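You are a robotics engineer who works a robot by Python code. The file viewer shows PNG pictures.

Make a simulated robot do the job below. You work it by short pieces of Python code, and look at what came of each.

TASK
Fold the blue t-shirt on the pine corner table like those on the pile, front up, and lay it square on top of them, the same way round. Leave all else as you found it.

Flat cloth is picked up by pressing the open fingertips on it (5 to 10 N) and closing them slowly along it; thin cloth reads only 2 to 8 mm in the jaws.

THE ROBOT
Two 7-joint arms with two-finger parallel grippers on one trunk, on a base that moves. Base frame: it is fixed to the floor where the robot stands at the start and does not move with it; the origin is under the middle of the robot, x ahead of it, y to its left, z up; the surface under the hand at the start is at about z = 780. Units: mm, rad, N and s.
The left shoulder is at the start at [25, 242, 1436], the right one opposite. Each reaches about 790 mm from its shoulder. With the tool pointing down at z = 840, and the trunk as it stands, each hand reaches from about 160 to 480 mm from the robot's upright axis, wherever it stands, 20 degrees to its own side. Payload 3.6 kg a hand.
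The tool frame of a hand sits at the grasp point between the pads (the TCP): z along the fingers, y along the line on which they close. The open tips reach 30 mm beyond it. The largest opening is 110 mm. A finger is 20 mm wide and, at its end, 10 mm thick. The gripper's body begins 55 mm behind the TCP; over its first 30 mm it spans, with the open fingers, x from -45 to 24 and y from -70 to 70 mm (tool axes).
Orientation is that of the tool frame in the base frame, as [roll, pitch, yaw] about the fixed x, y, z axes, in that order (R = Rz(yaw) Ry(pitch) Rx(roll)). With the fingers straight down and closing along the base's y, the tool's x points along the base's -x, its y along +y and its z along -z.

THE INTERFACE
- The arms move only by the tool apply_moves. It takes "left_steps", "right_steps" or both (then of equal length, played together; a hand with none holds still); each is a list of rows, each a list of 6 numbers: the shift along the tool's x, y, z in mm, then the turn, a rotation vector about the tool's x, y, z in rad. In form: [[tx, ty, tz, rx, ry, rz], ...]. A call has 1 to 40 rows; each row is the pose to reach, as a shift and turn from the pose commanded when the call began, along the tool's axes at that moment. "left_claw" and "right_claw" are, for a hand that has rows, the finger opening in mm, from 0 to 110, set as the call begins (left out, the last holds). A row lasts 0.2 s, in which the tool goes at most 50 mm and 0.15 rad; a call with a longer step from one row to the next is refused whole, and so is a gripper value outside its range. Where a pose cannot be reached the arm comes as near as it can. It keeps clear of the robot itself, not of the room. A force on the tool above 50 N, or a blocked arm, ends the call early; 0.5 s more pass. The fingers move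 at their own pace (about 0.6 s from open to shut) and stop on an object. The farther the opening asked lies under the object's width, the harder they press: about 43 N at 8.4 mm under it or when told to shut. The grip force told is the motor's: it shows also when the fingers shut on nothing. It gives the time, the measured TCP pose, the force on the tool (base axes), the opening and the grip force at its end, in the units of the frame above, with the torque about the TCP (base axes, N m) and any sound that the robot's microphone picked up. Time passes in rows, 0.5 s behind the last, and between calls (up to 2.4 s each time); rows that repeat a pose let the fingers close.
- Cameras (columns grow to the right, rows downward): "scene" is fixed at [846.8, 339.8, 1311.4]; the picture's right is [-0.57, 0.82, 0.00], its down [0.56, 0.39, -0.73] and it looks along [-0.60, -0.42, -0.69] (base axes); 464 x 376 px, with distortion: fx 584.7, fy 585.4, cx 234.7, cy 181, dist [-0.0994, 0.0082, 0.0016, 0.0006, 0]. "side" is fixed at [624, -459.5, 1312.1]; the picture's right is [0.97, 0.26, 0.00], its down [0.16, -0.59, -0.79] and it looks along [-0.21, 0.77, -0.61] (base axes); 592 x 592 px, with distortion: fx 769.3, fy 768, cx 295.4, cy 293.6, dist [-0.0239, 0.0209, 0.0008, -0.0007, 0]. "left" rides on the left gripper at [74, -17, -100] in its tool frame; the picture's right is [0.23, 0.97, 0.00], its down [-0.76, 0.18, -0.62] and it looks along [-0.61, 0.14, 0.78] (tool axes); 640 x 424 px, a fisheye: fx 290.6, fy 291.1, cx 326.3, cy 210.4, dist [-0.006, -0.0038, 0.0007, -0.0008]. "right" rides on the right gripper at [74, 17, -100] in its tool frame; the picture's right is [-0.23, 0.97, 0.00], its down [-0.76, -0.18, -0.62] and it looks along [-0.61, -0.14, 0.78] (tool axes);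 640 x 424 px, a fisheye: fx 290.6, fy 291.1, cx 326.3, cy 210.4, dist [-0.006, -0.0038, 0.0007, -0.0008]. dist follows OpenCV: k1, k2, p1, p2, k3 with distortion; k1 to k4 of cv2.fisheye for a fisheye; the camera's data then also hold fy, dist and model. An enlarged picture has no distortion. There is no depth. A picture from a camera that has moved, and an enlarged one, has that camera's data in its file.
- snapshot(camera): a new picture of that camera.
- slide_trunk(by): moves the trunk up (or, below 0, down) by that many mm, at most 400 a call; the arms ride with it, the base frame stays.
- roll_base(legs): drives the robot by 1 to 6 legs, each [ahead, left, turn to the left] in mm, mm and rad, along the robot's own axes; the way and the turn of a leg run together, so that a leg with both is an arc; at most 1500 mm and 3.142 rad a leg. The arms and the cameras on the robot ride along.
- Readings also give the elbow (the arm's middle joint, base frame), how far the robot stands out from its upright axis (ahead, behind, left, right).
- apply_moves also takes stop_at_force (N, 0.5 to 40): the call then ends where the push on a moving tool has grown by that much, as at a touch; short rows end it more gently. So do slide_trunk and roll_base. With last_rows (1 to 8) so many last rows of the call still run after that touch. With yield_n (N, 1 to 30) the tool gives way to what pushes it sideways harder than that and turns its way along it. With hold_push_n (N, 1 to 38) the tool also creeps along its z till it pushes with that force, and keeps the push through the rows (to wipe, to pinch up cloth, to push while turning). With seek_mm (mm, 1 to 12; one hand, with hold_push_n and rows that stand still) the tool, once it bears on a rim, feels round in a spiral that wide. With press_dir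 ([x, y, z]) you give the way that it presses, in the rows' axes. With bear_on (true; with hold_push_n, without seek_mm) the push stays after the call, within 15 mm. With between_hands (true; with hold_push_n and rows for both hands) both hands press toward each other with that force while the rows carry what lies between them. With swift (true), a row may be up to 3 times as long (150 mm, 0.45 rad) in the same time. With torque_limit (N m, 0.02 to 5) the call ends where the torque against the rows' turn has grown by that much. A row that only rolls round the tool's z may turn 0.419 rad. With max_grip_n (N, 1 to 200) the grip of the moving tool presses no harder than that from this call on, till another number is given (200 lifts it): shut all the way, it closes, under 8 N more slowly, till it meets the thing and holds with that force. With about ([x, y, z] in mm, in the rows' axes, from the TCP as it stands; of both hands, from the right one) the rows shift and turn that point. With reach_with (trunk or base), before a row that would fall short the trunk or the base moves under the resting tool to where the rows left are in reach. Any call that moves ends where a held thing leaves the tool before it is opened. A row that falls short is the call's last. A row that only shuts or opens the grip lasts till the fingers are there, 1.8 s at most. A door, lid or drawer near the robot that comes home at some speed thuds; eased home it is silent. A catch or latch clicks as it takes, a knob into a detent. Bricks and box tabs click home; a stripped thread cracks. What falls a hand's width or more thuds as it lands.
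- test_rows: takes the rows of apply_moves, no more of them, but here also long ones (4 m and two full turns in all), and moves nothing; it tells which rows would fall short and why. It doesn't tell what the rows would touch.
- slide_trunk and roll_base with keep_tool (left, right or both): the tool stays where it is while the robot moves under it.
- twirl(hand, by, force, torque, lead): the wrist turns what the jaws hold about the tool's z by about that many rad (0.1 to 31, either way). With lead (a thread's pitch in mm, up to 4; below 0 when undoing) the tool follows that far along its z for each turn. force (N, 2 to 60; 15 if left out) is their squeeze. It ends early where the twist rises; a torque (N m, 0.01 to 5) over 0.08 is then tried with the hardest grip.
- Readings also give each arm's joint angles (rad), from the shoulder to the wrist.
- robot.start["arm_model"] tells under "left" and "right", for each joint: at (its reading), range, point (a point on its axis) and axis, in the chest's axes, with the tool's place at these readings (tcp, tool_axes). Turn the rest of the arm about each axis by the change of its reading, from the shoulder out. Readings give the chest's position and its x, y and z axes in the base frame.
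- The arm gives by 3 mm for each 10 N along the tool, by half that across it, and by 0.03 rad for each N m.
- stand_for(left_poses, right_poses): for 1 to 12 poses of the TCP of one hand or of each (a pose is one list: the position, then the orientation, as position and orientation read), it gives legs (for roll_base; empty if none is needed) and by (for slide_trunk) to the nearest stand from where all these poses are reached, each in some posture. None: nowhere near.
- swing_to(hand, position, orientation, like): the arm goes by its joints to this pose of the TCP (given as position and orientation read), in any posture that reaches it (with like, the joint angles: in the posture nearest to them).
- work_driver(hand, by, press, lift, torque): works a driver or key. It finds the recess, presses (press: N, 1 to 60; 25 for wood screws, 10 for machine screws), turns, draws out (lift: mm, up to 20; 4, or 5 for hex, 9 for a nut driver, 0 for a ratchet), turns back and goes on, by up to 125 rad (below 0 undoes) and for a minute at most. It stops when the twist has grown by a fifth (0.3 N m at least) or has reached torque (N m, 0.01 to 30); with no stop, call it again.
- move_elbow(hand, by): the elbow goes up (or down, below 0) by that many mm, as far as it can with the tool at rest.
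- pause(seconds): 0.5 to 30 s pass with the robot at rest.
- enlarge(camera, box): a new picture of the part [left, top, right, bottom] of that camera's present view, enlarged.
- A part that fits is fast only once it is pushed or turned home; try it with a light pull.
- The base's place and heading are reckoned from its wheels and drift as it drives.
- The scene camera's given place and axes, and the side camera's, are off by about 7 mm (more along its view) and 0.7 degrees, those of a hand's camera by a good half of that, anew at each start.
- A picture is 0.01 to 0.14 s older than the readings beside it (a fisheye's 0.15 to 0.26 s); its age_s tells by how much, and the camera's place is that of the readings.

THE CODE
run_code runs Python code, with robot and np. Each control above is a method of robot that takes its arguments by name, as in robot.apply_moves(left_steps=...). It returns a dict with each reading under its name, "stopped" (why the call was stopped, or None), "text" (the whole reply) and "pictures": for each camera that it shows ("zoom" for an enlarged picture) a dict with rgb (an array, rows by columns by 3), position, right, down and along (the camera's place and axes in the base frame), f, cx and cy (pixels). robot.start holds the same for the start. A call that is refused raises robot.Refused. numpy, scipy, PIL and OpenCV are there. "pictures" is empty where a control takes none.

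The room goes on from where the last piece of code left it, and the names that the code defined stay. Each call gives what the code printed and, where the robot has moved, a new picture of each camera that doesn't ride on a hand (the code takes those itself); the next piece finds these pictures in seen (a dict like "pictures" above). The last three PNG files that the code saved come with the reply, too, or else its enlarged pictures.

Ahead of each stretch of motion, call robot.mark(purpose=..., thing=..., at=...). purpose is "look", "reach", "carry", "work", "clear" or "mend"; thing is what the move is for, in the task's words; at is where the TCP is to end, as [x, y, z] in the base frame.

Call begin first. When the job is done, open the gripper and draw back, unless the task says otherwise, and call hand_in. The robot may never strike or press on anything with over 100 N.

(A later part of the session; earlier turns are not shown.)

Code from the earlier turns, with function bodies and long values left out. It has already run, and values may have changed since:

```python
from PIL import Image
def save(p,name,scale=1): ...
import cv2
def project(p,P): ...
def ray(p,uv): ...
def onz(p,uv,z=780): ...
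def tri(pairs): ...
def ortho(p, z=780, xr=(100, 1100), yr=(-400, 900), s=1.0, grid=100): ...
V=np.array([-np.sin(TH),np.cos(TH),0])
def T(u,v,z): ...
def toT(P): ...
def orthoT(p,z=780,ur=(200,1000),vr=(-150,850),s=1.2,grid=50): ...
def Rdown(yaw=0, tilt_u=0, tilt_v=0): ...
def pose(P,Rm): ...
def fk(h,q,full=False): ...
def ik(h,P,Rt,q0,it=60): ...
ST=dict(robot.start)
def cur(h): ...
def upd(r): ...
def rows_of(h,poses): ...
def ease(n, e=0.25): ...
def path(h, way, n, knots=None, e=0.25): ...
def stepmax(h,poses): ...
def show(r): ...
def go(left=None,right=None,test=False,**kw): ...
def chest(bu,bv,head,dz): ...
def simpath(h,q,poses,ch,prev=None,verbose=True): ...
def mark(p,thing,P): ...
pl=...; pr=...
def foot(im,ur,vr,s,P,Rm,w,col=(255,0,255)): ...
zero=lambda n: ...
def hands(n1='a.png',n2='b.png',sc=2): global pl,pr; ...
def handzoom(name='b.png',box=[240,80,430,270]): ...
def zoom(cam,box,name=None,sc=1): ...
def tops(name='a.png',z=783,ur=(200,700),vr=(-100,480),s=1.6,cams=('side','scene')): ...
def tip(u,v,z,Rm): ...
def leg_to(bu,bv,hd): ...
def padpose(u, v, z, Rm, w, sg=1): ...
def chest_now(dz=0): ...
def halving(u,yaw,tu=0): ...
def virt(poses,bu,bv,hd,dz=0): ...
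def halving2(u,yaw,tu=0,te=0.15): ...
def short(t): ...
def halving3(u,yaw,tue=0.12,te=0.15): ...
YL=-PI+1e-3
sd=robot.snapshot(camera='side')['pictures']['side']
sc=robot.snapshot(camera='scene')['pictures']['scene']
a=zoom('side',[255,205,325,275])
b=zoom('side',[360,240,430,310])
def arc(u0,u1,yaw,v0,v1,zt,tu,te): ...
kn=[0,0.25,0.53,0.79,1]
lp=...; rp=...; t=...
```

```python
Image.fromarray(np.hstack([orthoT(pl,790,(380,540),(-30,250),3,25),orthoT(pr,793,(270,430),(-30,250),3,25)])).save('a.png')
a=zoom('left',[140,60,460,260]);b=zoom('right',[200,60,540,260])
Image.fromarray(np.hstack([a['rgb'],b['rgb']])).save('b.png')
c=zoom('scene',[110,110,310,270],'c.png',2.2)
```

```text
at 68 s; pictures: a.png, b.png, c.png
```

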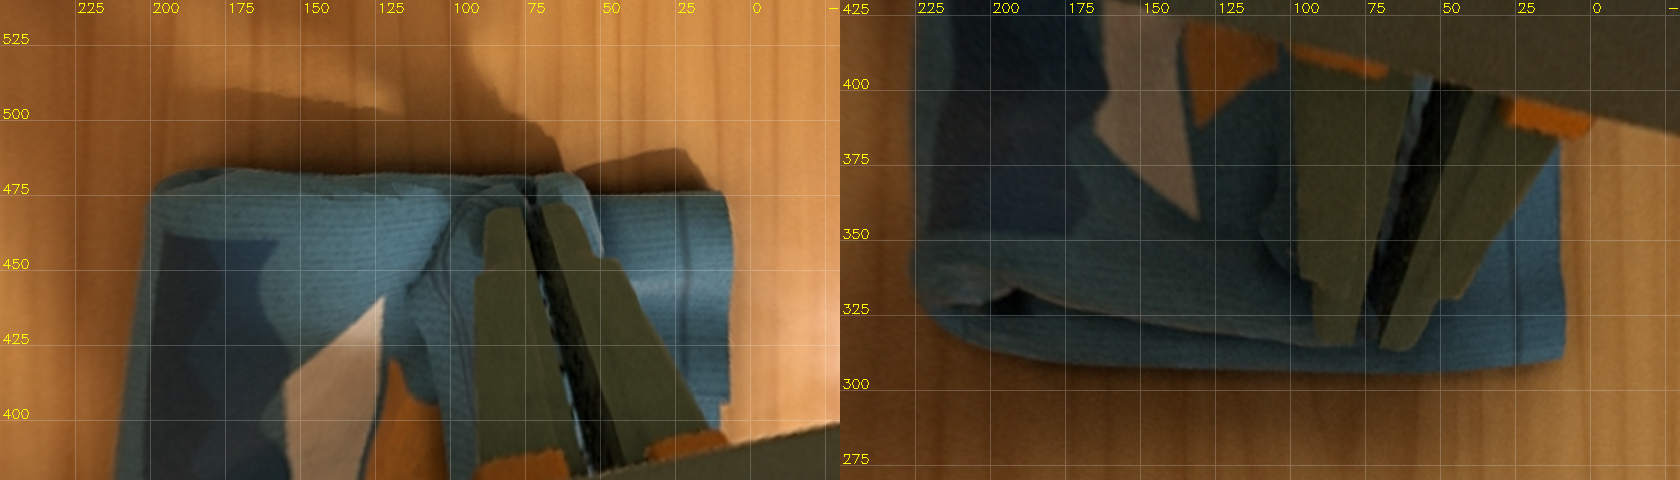

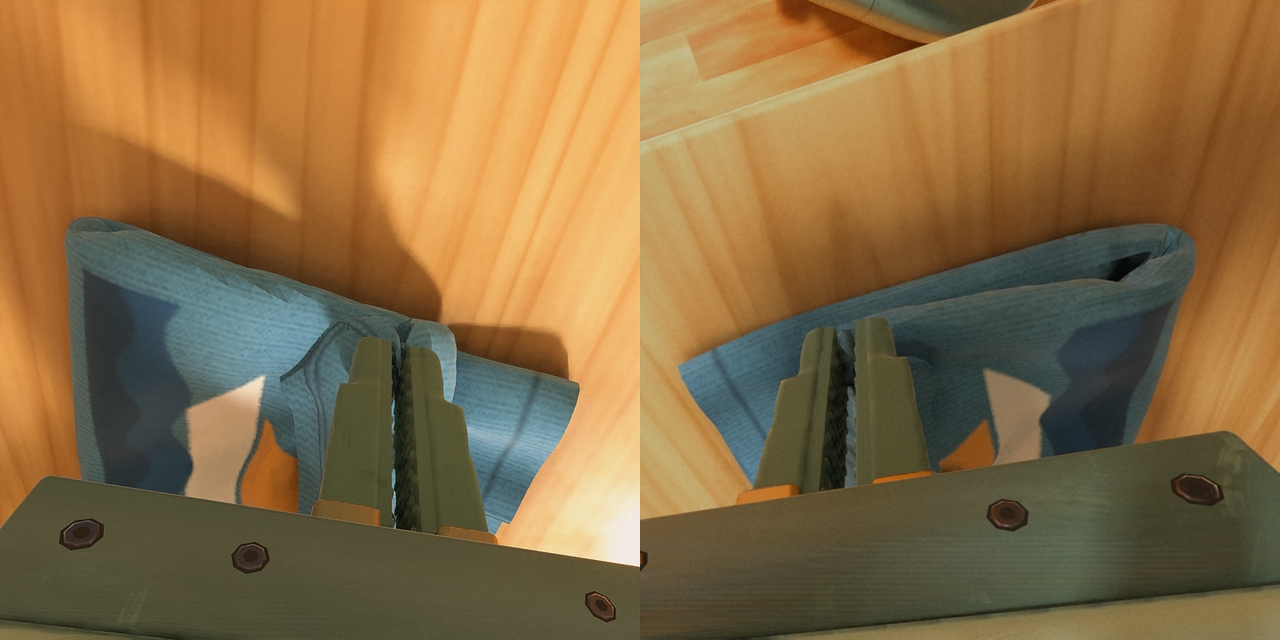

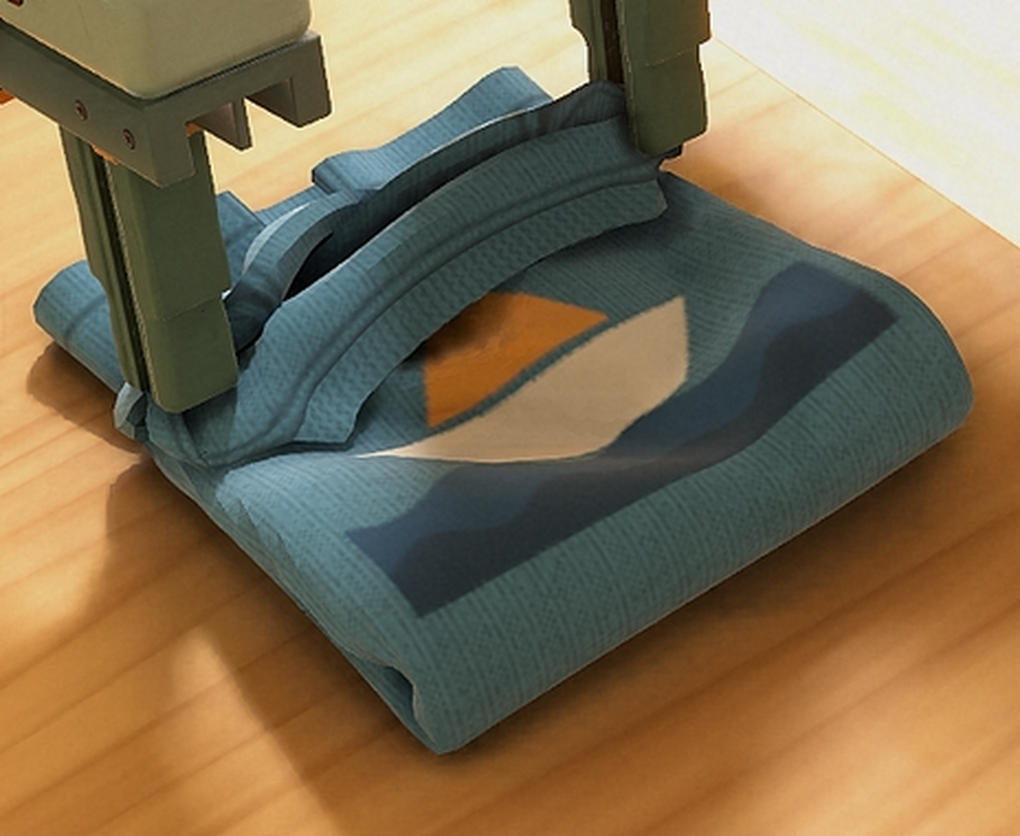

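```python
def redo(u,yaw,zt,v1):
    return [tip(u,112,zt+90,Rdown(yaw,0.03,0.18)),tip(u,172,zt+122,Rdown(yaw,0.0,0.15)),tip(u,135,zt+92,Rdown(yaw,0.0,0.22)),tip(u,v1,zt+33,Rdown(yaw,0.03,0.27))]
kn=[0,0.25,0.5,0.72,1]
lp=path('left',redo(471,YL,780,103),16,kn,e=0.2);rp=path('right',redo(323,0,783,100),16,kn,e=0.2)
t=go(lp,rp,test=True)
if 'every row' in t['text']:
    mark('mend','blue t-shirt: set the halving fold so that collar and hem meet',lp[-1][0])
    r=go(lp,rp)
    hands('b.png');tops(z=790,ur=(250,560),vr=(-80,300),s=2.2)
    Image.fromarray(np.hstack([orthoT(pl,790,(380,540),(-30,250),3,25),orthoT(pr,793,(270,430),(-30,250),3,25)])).save('c.png')
```

```text
every row is in reach
t 72.1 stopped None
left uvz [470.8  95.1 841.7] z-axis [ 0.03  0.26 -0.96] y [ 0.   -0.96 -0.26] F [-0.5, 0.1, 1.0] w 4.0 grip 19.9 elbow [ 390.  320. 1078.] q [1.18, -0.211, -1.276, 0.73, 1.592, -2.108, -1.031]
right uvz [321.7  91.9 844.3] z-axis [ 0.03  0.27 -0.96] y [-0.    0.96  0.27] F [0.5, -0.6, 1.1] w 5.6 grip 21.1 elbow [ 108. -152. 1086.] q [1.189, 0.627, -1.593, 1.913, -2.306, 1.414, -2.742]
base [112.0, 319.0, -0.736] chest [146.4, 294.2, 1218.7] out [600.0, 310.0, 300.0, 460.0]
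["left joints allow a turn about the tool's z of: [1.92, -4.014]", "right joints allow a turn about the tool's z of: [6.109, -0.524]"]
at 72 s; pictures: scene, side, b.png, a.png, c.png
```

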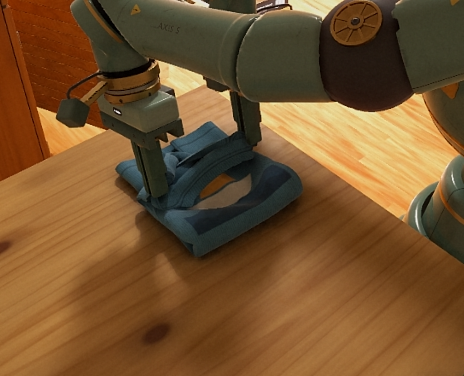

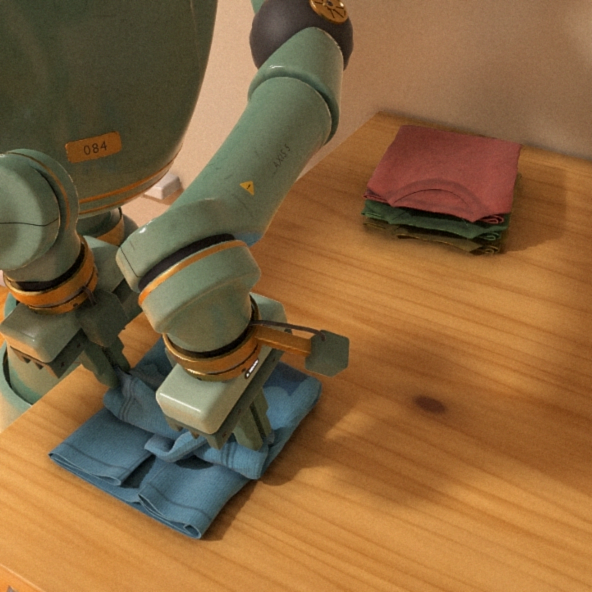

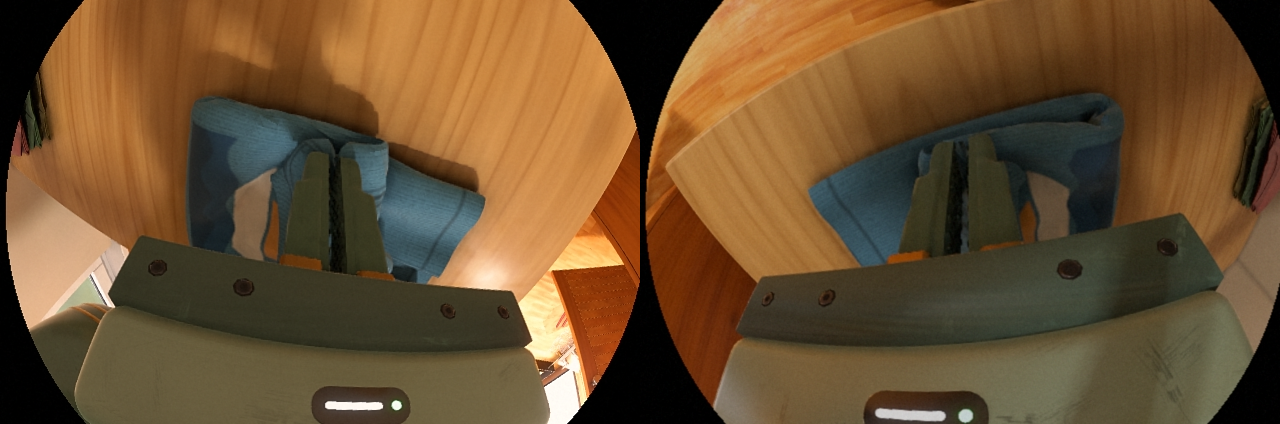

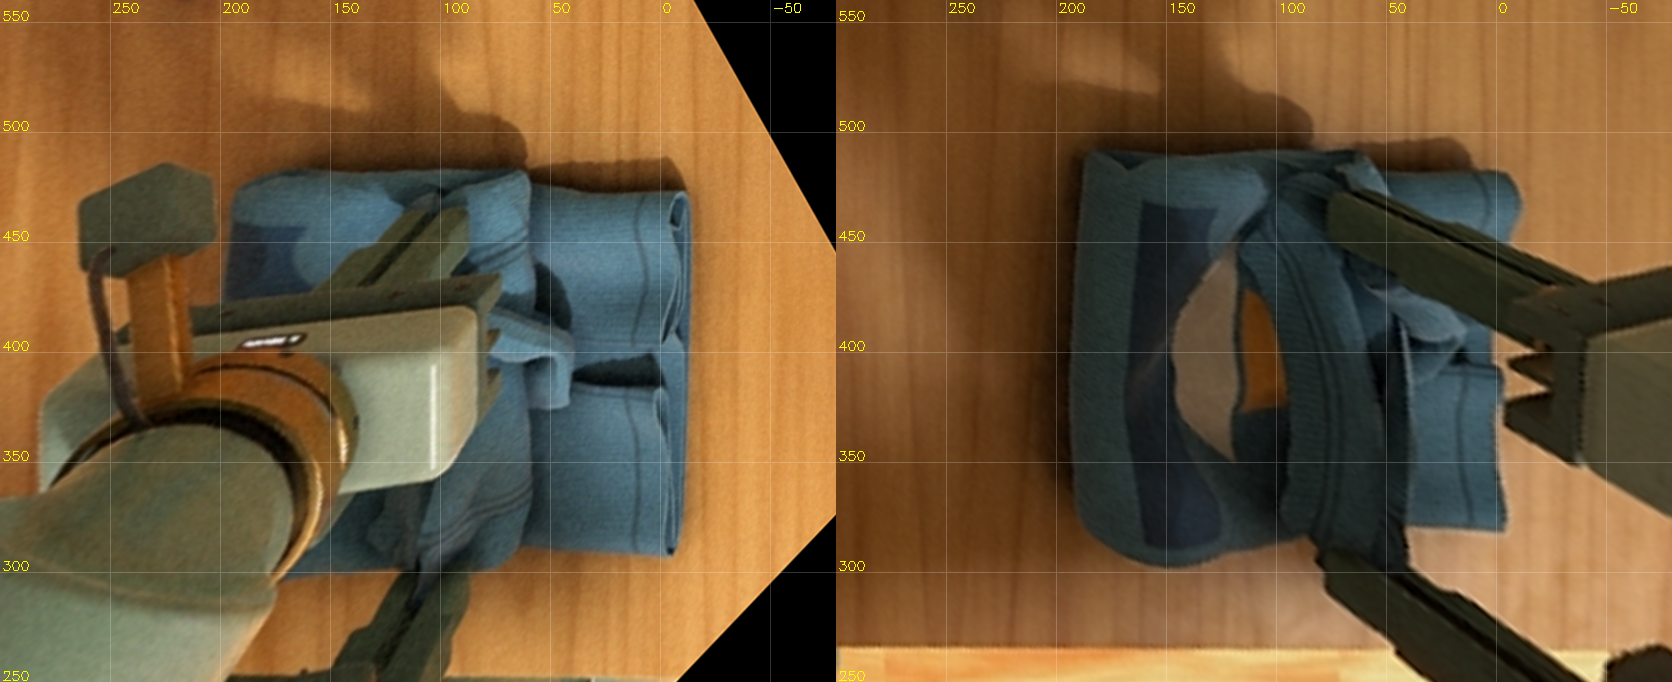

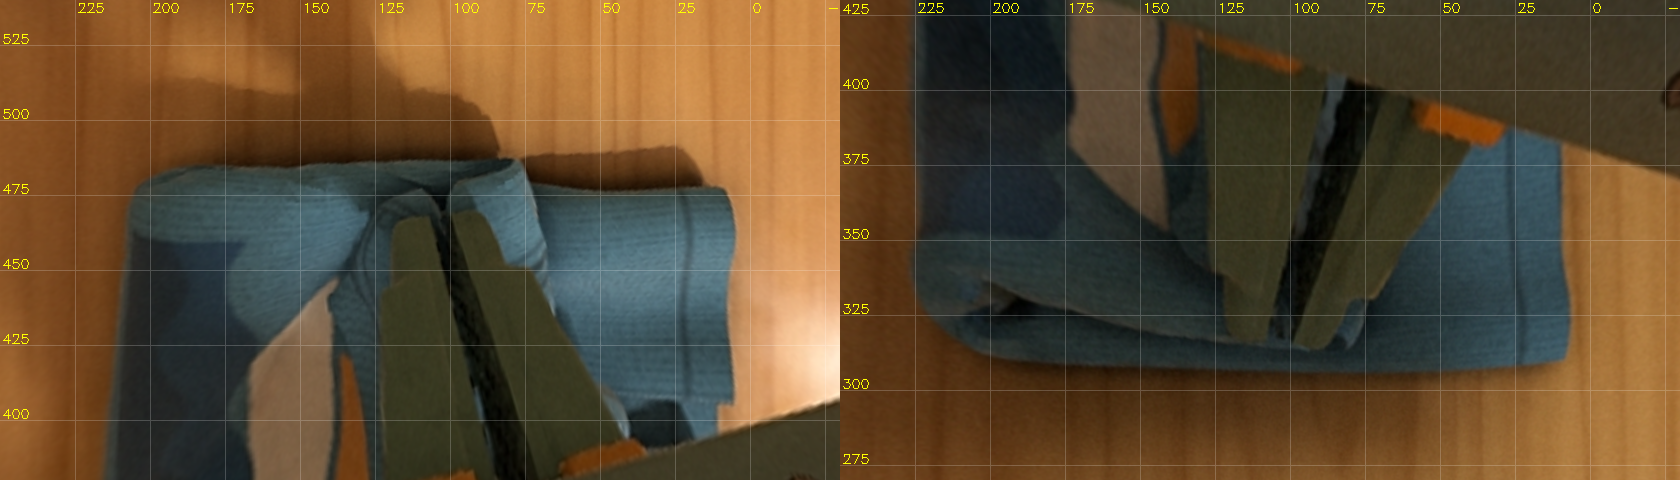

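```python
a=zoom('left',[160,60,500,290]);b=zoom('right',[160,60,500,290])
Image.fromarray(np.hstack([a['rgb'],b['rgb']])).save('b.png')
c=zoom('scene',[110,110,310,270],'c.png',2.2)
d=zoom('side',[70,340,290,550],'a.png',1.7)
```

```text
at 72 s; pictures: b.png, c.png, a.png
```

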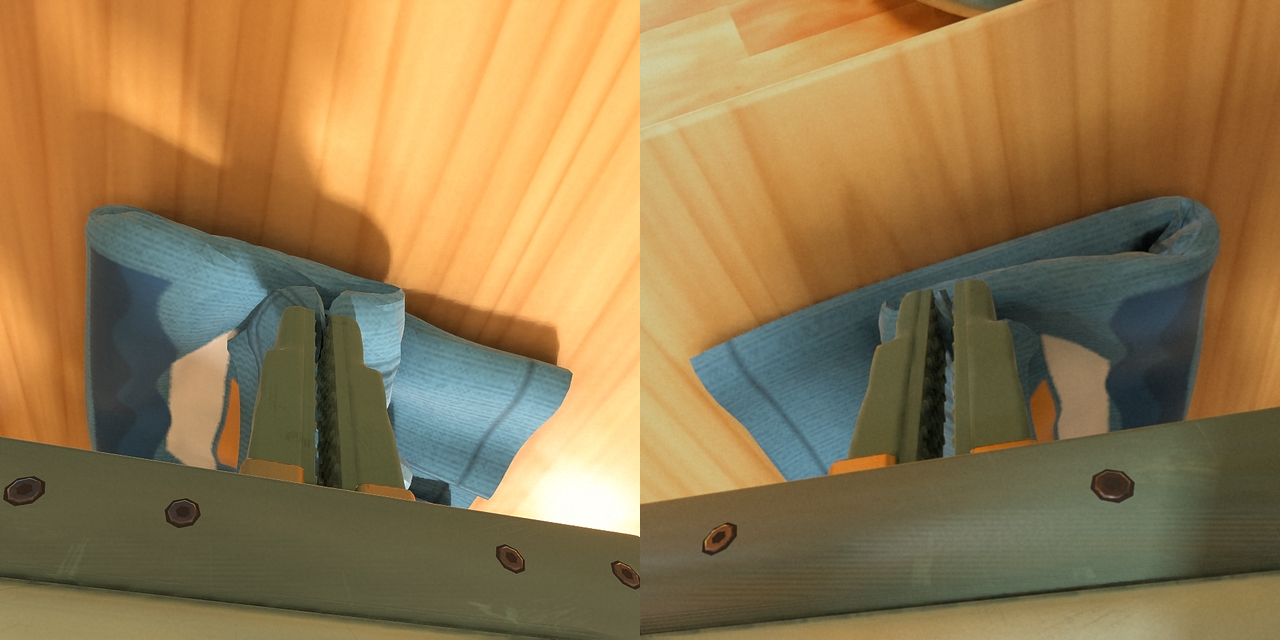

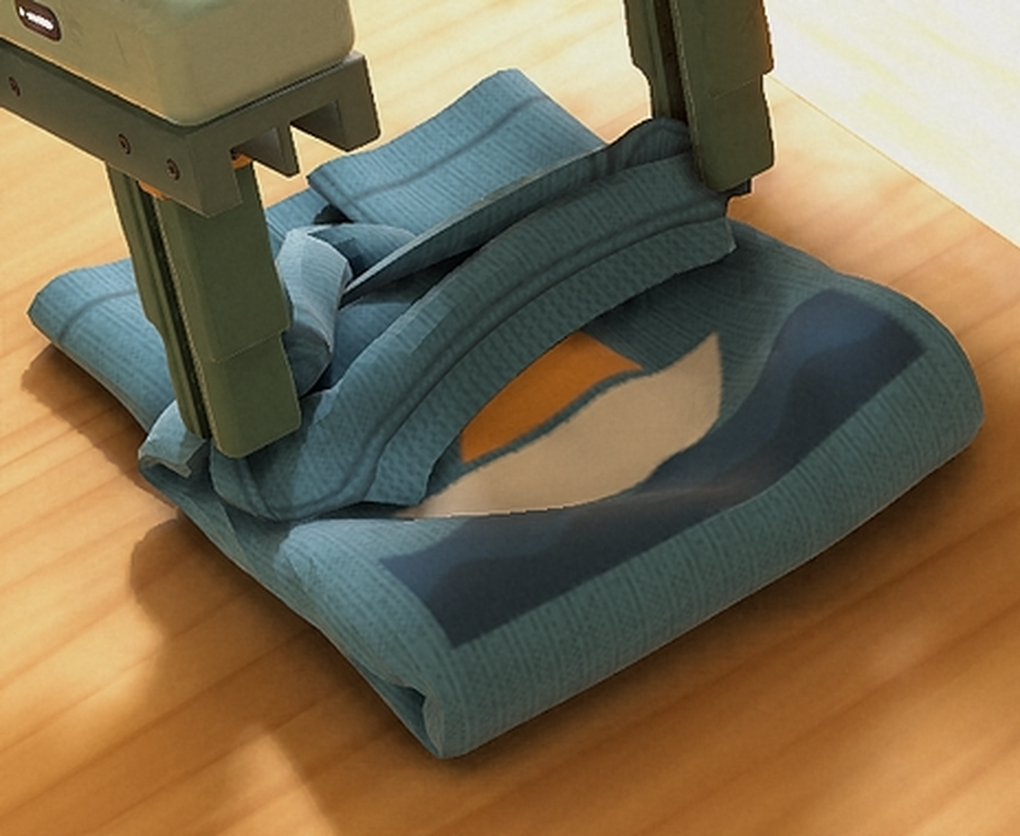

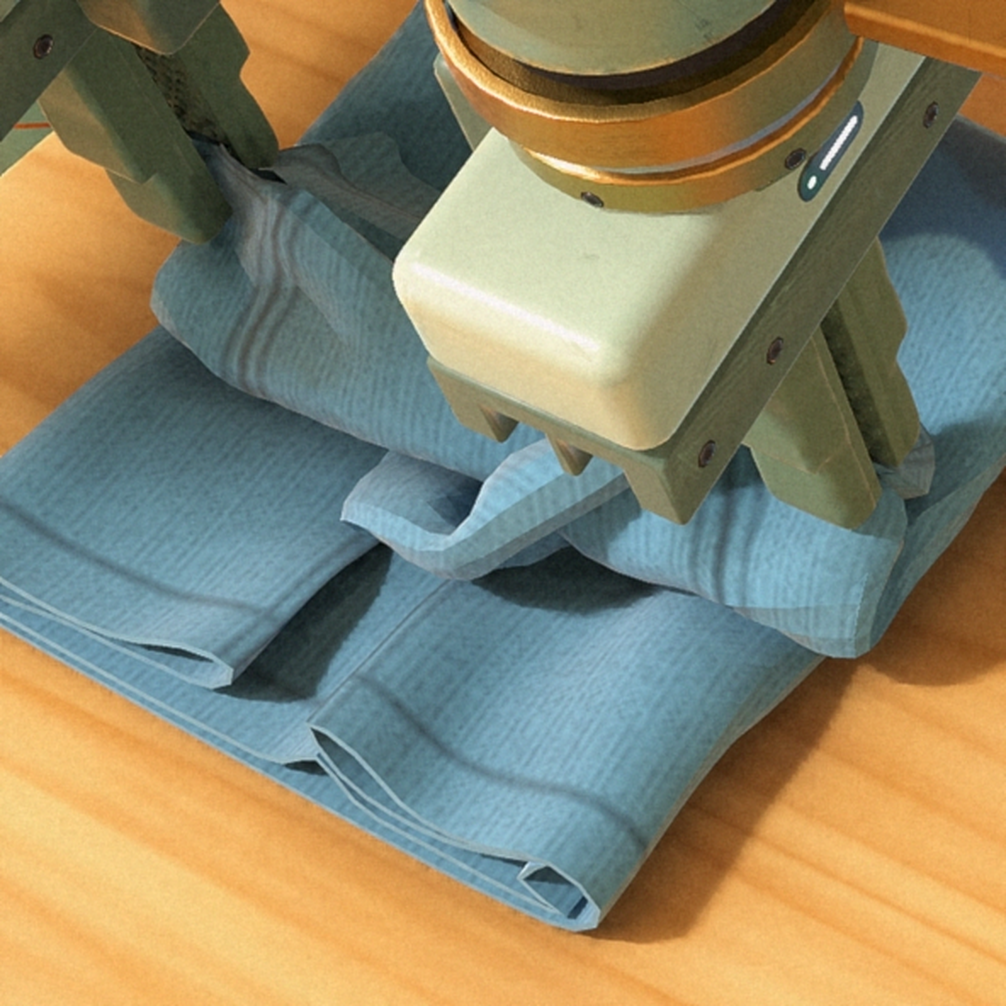

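```python
mark('work','blue t-shirt: lay the collar flat',T(471,80,843))
lp=path('left',[tip(470,86,813,Rdown(YL,0.03,0.27))],3);rp=path('right',[tip(323,83,816,Rdown(0,0.03,0.27))],3)
r=go(lp,rp)
lp=[tip(470-1*i,86,815+i,Rdown(YL,0.02,a)) for i,a in enumerate((0.2,0.08,0.0))]
rp=[tip(323+2*i,83,818+i,Rdown(0,0.02,a)) for i,a in enumerate((0.2,0.08,0.0))]
r=go(lp,rp,left_claw=84,right_claw=84)
a=zoom('left',[160,60,500,290]);b=zoom('right',[160,60,500,290])
Image.fromarray(np.hstack([a['rgb'],b['rgb']])).save('b.png')
c=zoom('scene',[110,110,310,270],'c.png',2.2)
d=zoom('side',[70,340,290,550],'a.png',1.7)
```

```text
t 73.2 stopped None
left uvz [468.9  78.4 842.2] z-axis [ 0.03  0.27 -0.96] y [ 0.   -0.96 -0.27] F [-0.2, 0.2, 0.7] w 4.0 grip 19.9 elbow [ 369.  293. 1094.] q [1.218, -0.328, -1.278, 0.515, 1.539, -2.019, -1.145]
right uvz [322.1  75.5 845.3] z-axis [ 0.03  0.27 -0.96] y [-0.    0.96  0.27] F [0.2, -0.3, 0.4] w 5.6 grip 20.9 elbow [ 100. -159. 1091.] q [1.197, 0.661, -1.588, 1.901, -2.274, 1.403, -2.787]
base [112.1, 319.0, -0.734] chest [146.6, 294.3, 1218.7] out [610.0, 310.0, 310.0, 470.0]
["left joints allow a turn about the tool's z of: [1.745, -4.189]", "right joints allow a turn about the tool's z of: [6.283, -0.349]"]
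t 74.3 stopped None
left uvz [467.2  86.  846.4] z-axis [ 0.02 -0.   -1.  ] y [-0. -1.  0.] F [-0.2, 0.0, -0.1] w 84.0 grip 0.1 elbow [ 418.  372. 1054.] q [1.11, -0.023, -1.232, 1.089, 1.497, -1.913, -1.03]
right uvz [326.7  83.2 849.6] z-axis [ 0.02 -0.   -1.  ] y [ 0.  1. -0.] F [-0.1, -0.4, 0.3] w 83.6 grip 0.0 elbow [ 153. -137. 1116.] q [1.353, 0.503, -1.772, 1.923, -2.478, 1.599, -2.599]
base [112.0, 319.0, -0.736] chest [146.3, 294.1, 1218.9] out [590.0, 310.0, 300.0, 430.0]
["left joints allow a turn about the tool's z of: [1.92, -4.014]", "right joints allow a turn about the tool's z of: [5.934, -0.873]"]
at 74 s; pictures: scene, side, b.png, c.png, a.png
```

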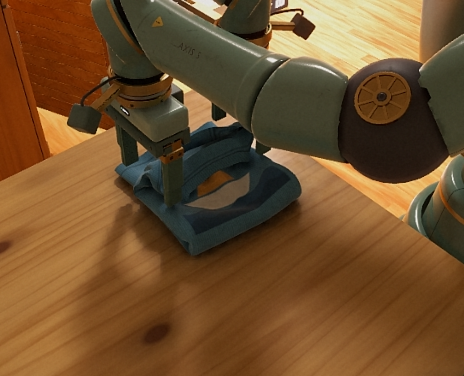

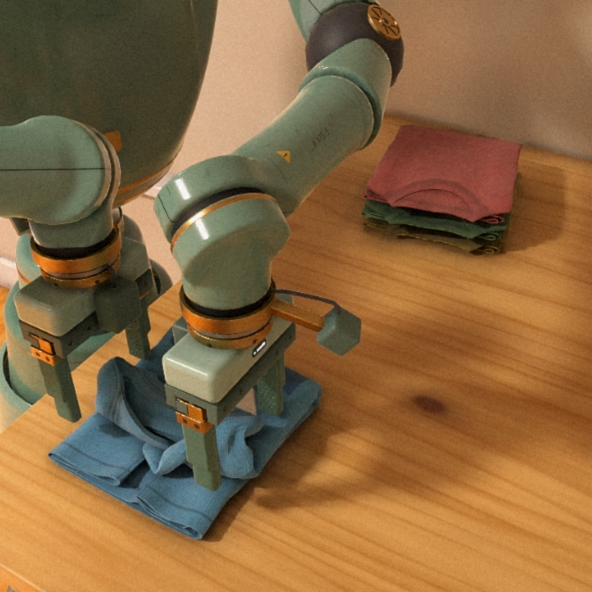

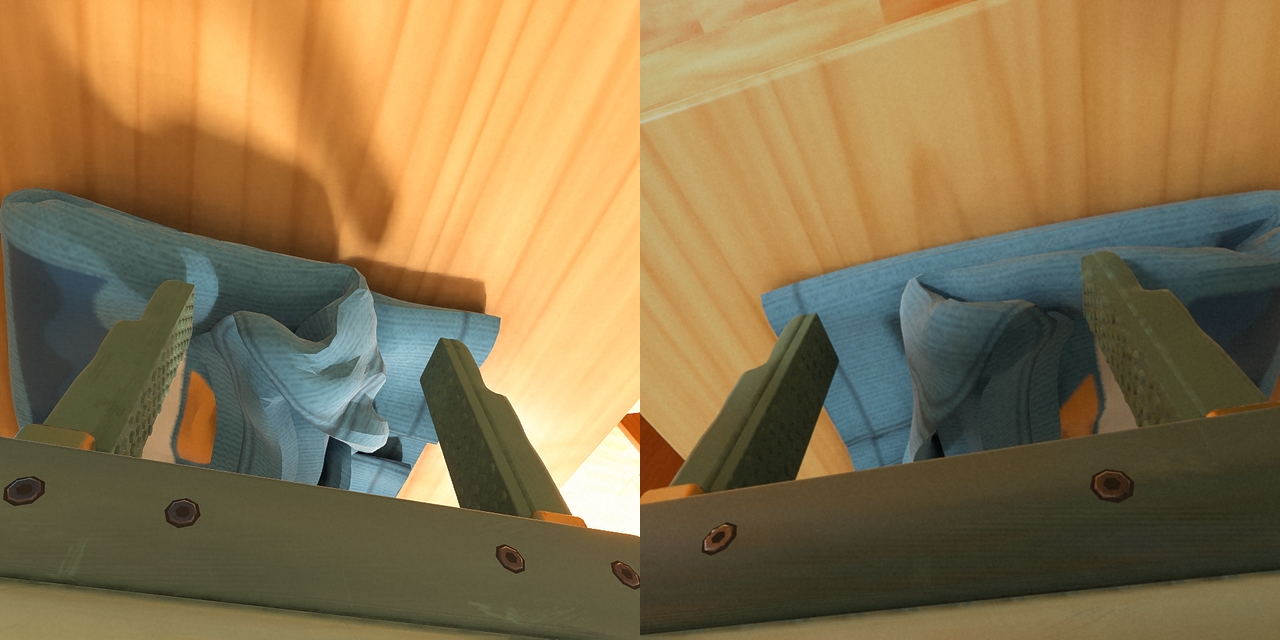

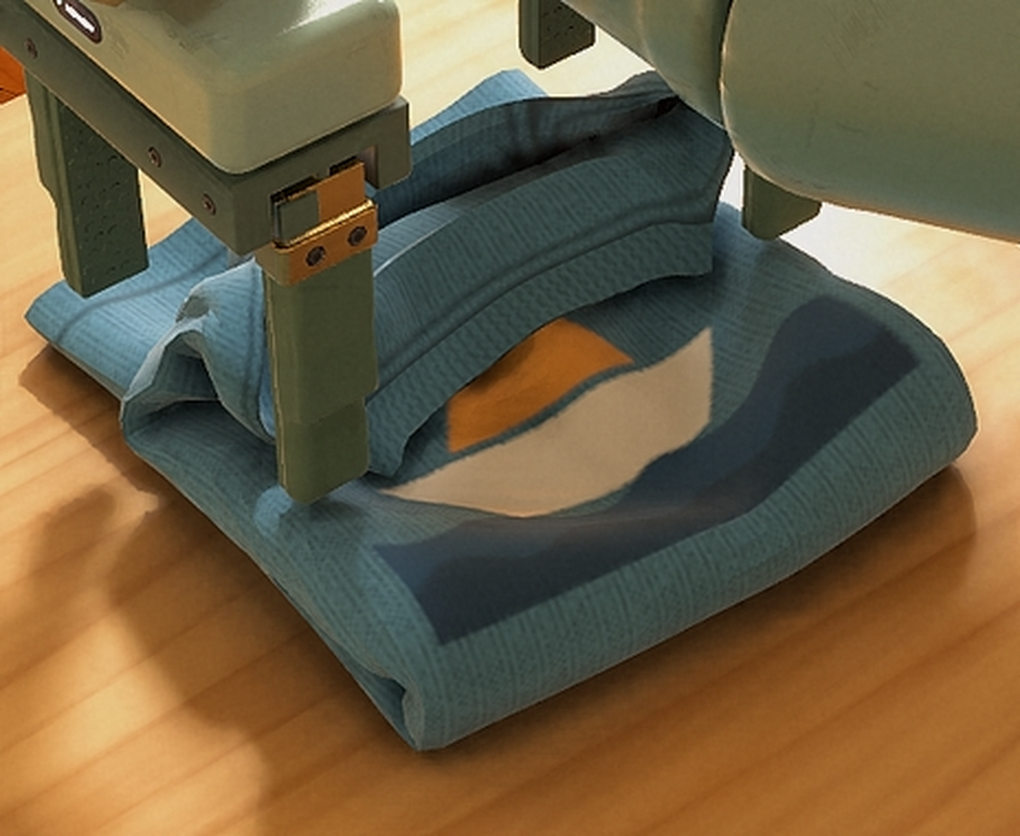

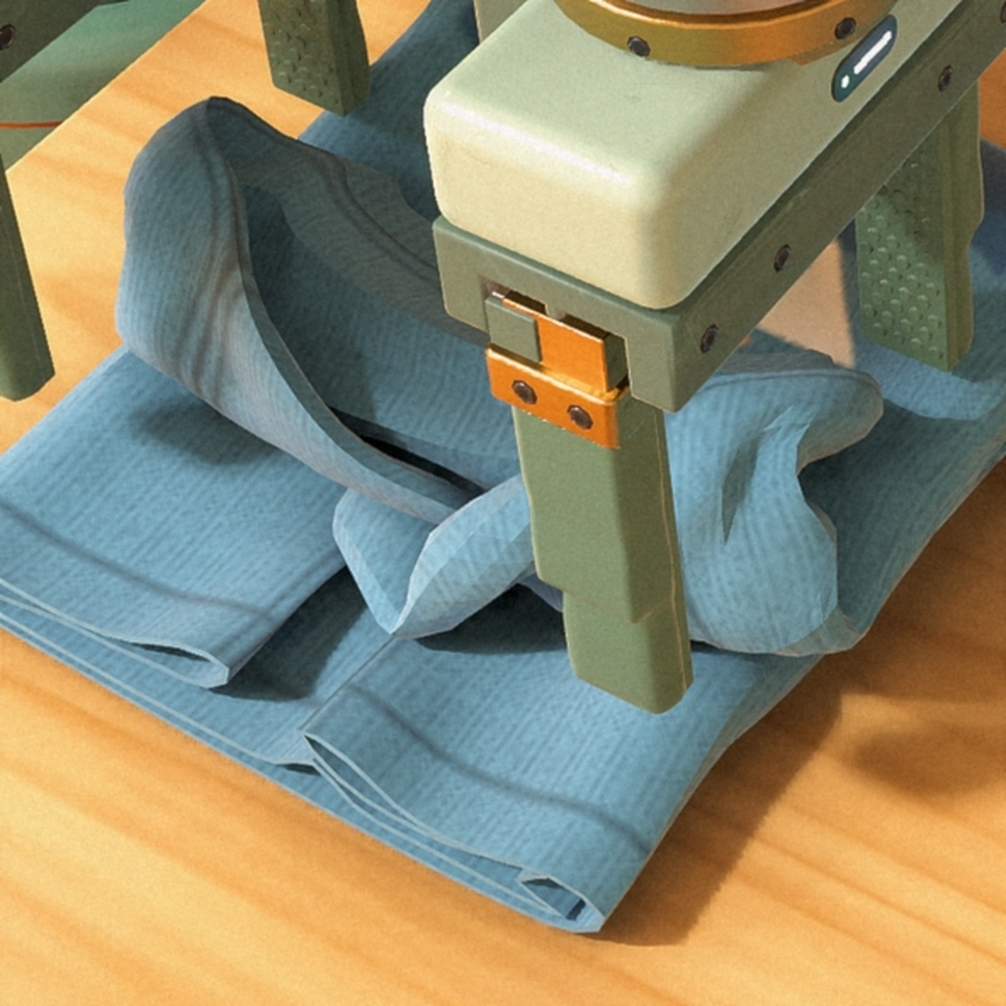

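```python
def sweep(u0,u1,yaw,sg,zt,tu):
    ps=[]
    for s,a,z in ((0.3,-0.09,35),(0.65,-0.19,31),(1,-0.27,26.5)):
        ps.append(padpose(u0+(u1-u0)*s,128,zt+z,Rdown(yaw,tu*s,a),84,sg))
    n=12
    for i in range(1,n+1):
        s=i/n;ps.append(padpose(u1,128-130*s,zt+26-3*s,Rdown(yaw,tu,-0.3),84,sg))
    for dv,dz in ((-4,10),(0,32),(10,55),(18,66)):
        ps.append(padpose(u1,-2+dv,zt+23+dz,Rdown(yaw,tu,-0.3),84,sg))
    return ps
for ul,ur_,tu in [(458,336,0.02),(460,333,0.04),(462,332,0.07)]:
    lp=sweep(467,ul,YL,-1,779.5,tu);rp=sweep(327,ur_,0,1,783,tu)
    print(stepmax('left',lp),stepmax('right',rp));t=go(lp,rp,test=True)
    if 'every row' in t['text']: break
if 'every row' in t['text']:
    mark('work','blue t-shirt: lay the collar flat',lp[14][0])
    r=go(lp,rp)
    hands('b.png')
    c=zoom('scene',[100,100,310,270],'c.png',2.2)
    d=zoom('side',[40,330,330,570],'a.png',1.7)
```

```text
(np.float64(25.07987240796891), 0.10024449690544696) (np.float64(25.07987240796891), 0.10024449690544693)
every row is in reach
t 79.3 stopped None
left uvz [457.8 -15.2 910.1] z-axis [ 0.02 -0.29 -0.96] y [ 0.   -0.96  0.29] F [-0.3, 0.0, -0.5] w 84.0 grip 0.0 elbow [ 397.  324. 1082.] q [1.18, -0.195, -1.091, 0.934, 1.34, -1.653, -1.196]
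right uvz [335.9 -15.7 913.5] z-axis [ 0.02 -0.29 -0.96] y [-0.    0.96 -0.29] F [0.0, 0.2, 0.1] w 83.6 grip 0.2 elbow [ 156. -156. 1214.] q [1.726, 0.546, -2.021, 1.958, -2.409, 1.677, -2.651]
base [112.0, 319.0, -0.736] chest [146.3, 294.2, 1219.2] out [610.0, 310.0, 300.0, 450.0]
["left joints allow a turn about the tool's z of: [1.745, -4.363]", "right joints allow a turn about the tool's z of: [5.934, -0.698]"]
at 79 s; pictures: scene, side, b.png, c.png, a.png
```

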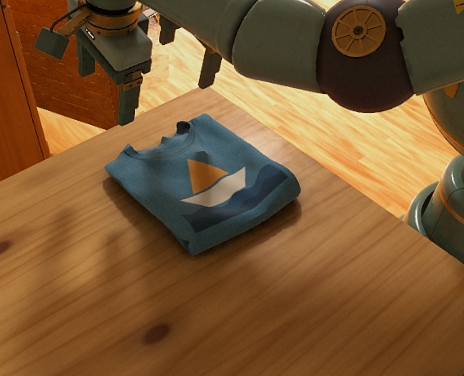

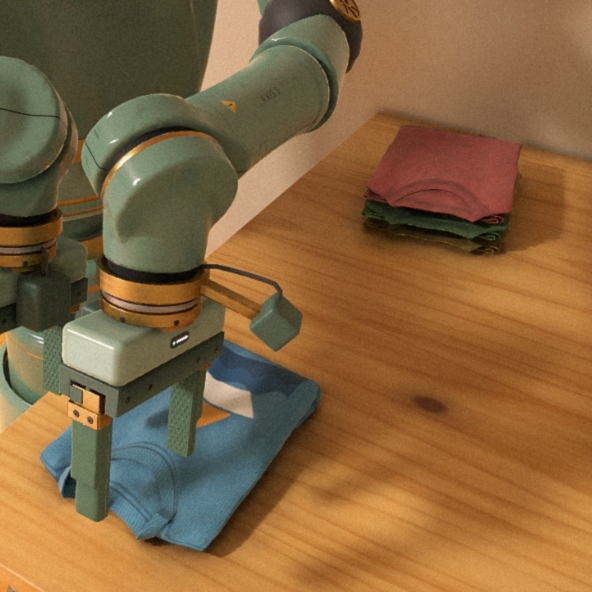

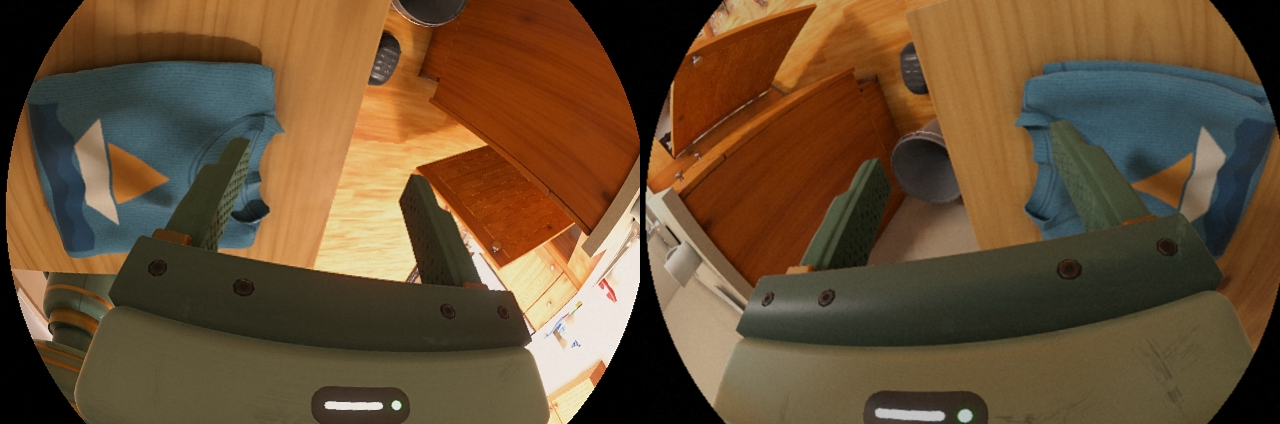

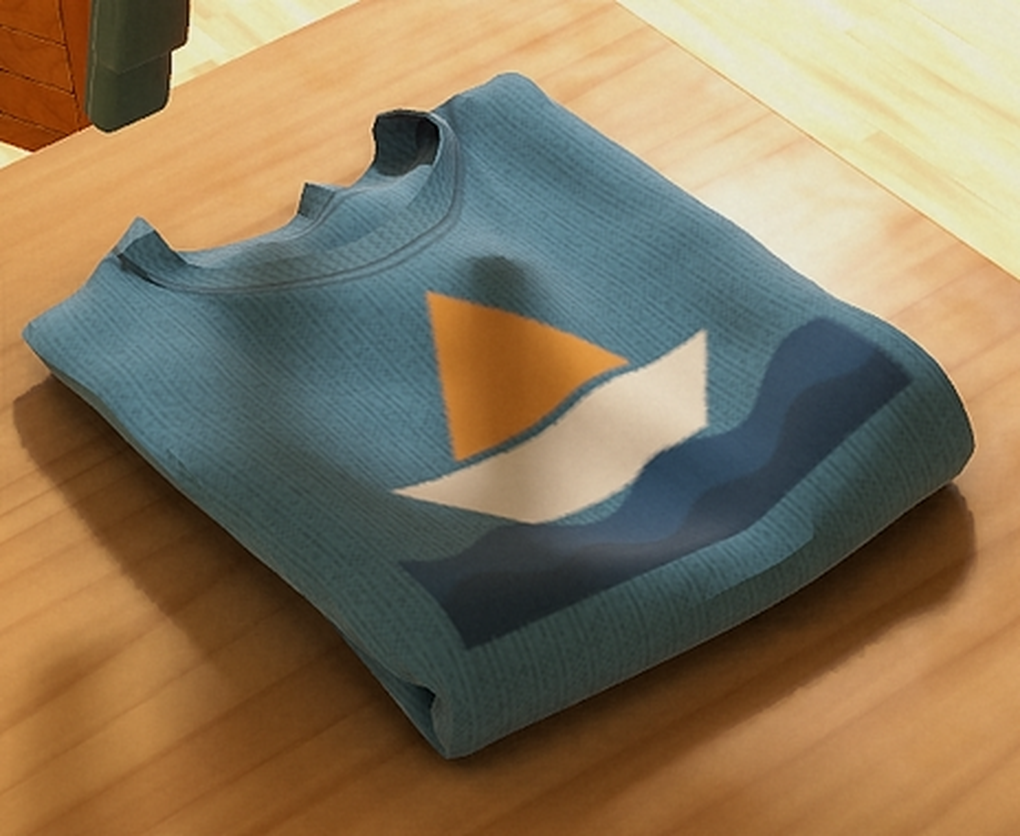

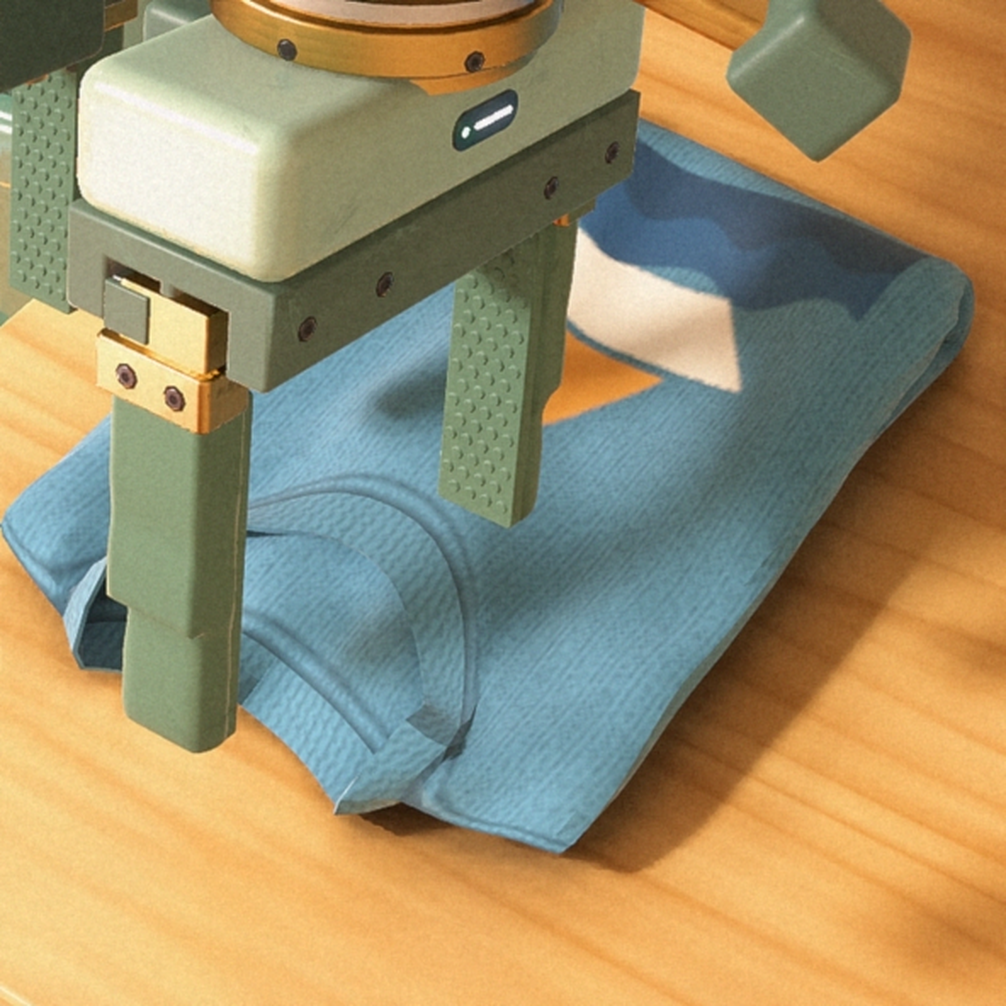

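```python
sd=robot.snapshot(camera='side')['pictures']['side'];sc=robot.snapshot(camera='scene')['pictures']['scene']
ur=(260,540);vr=(-80,260)
Image.fromarray(np.vstack([np.hstack([orthoT(sd,800,ur,vr,2,25),orthoT(sc,800,ur,vr,2,25)]),np.hstack([orthoT(pl,800,ur,vr,2,25),orthoT(pr,803,ur,vr,2,25)])])).save('a.png')
b=zoom('right',[370,30,640,270],'b.png',1.6)
for n,p1,p2 in [('far shoulder',(565,850),(24,335)),('near shoulder',(3,520),(510,75)),('far neck',(335,812),(138,217)),('boat far',(741,391),(393,492)),('sail far',(661,379),(455,458)),('print far corner',(925,262),(468,648)),('print far top',(873,318),(403,563))]:
    X,er=tri([(d,np.array(p1)/1.7),(c,np.array(p2)/2.2)]);print(n,np.round(toT(X),1),np.round(er,1))
```

```text
far shoulder [485.6 -18.6 788.5] [4. 4.]
near shoulder [315.3 -15.4 798.3] [4.6 4.6]
far neck [435.7 -37.8 791.9] [3.6 3.6]
boat far [452.8 109.1 802.2] [3.6 3.6]
sail far [430.2 105.6 797.8] [3.9 3.9]
print far corner [474.5 168.5 808.9] [3.5 3.5]
print far top [473.3 140.  813.2] [2.1 2.1]
at 79 s; pictures: a.png, b.png
```

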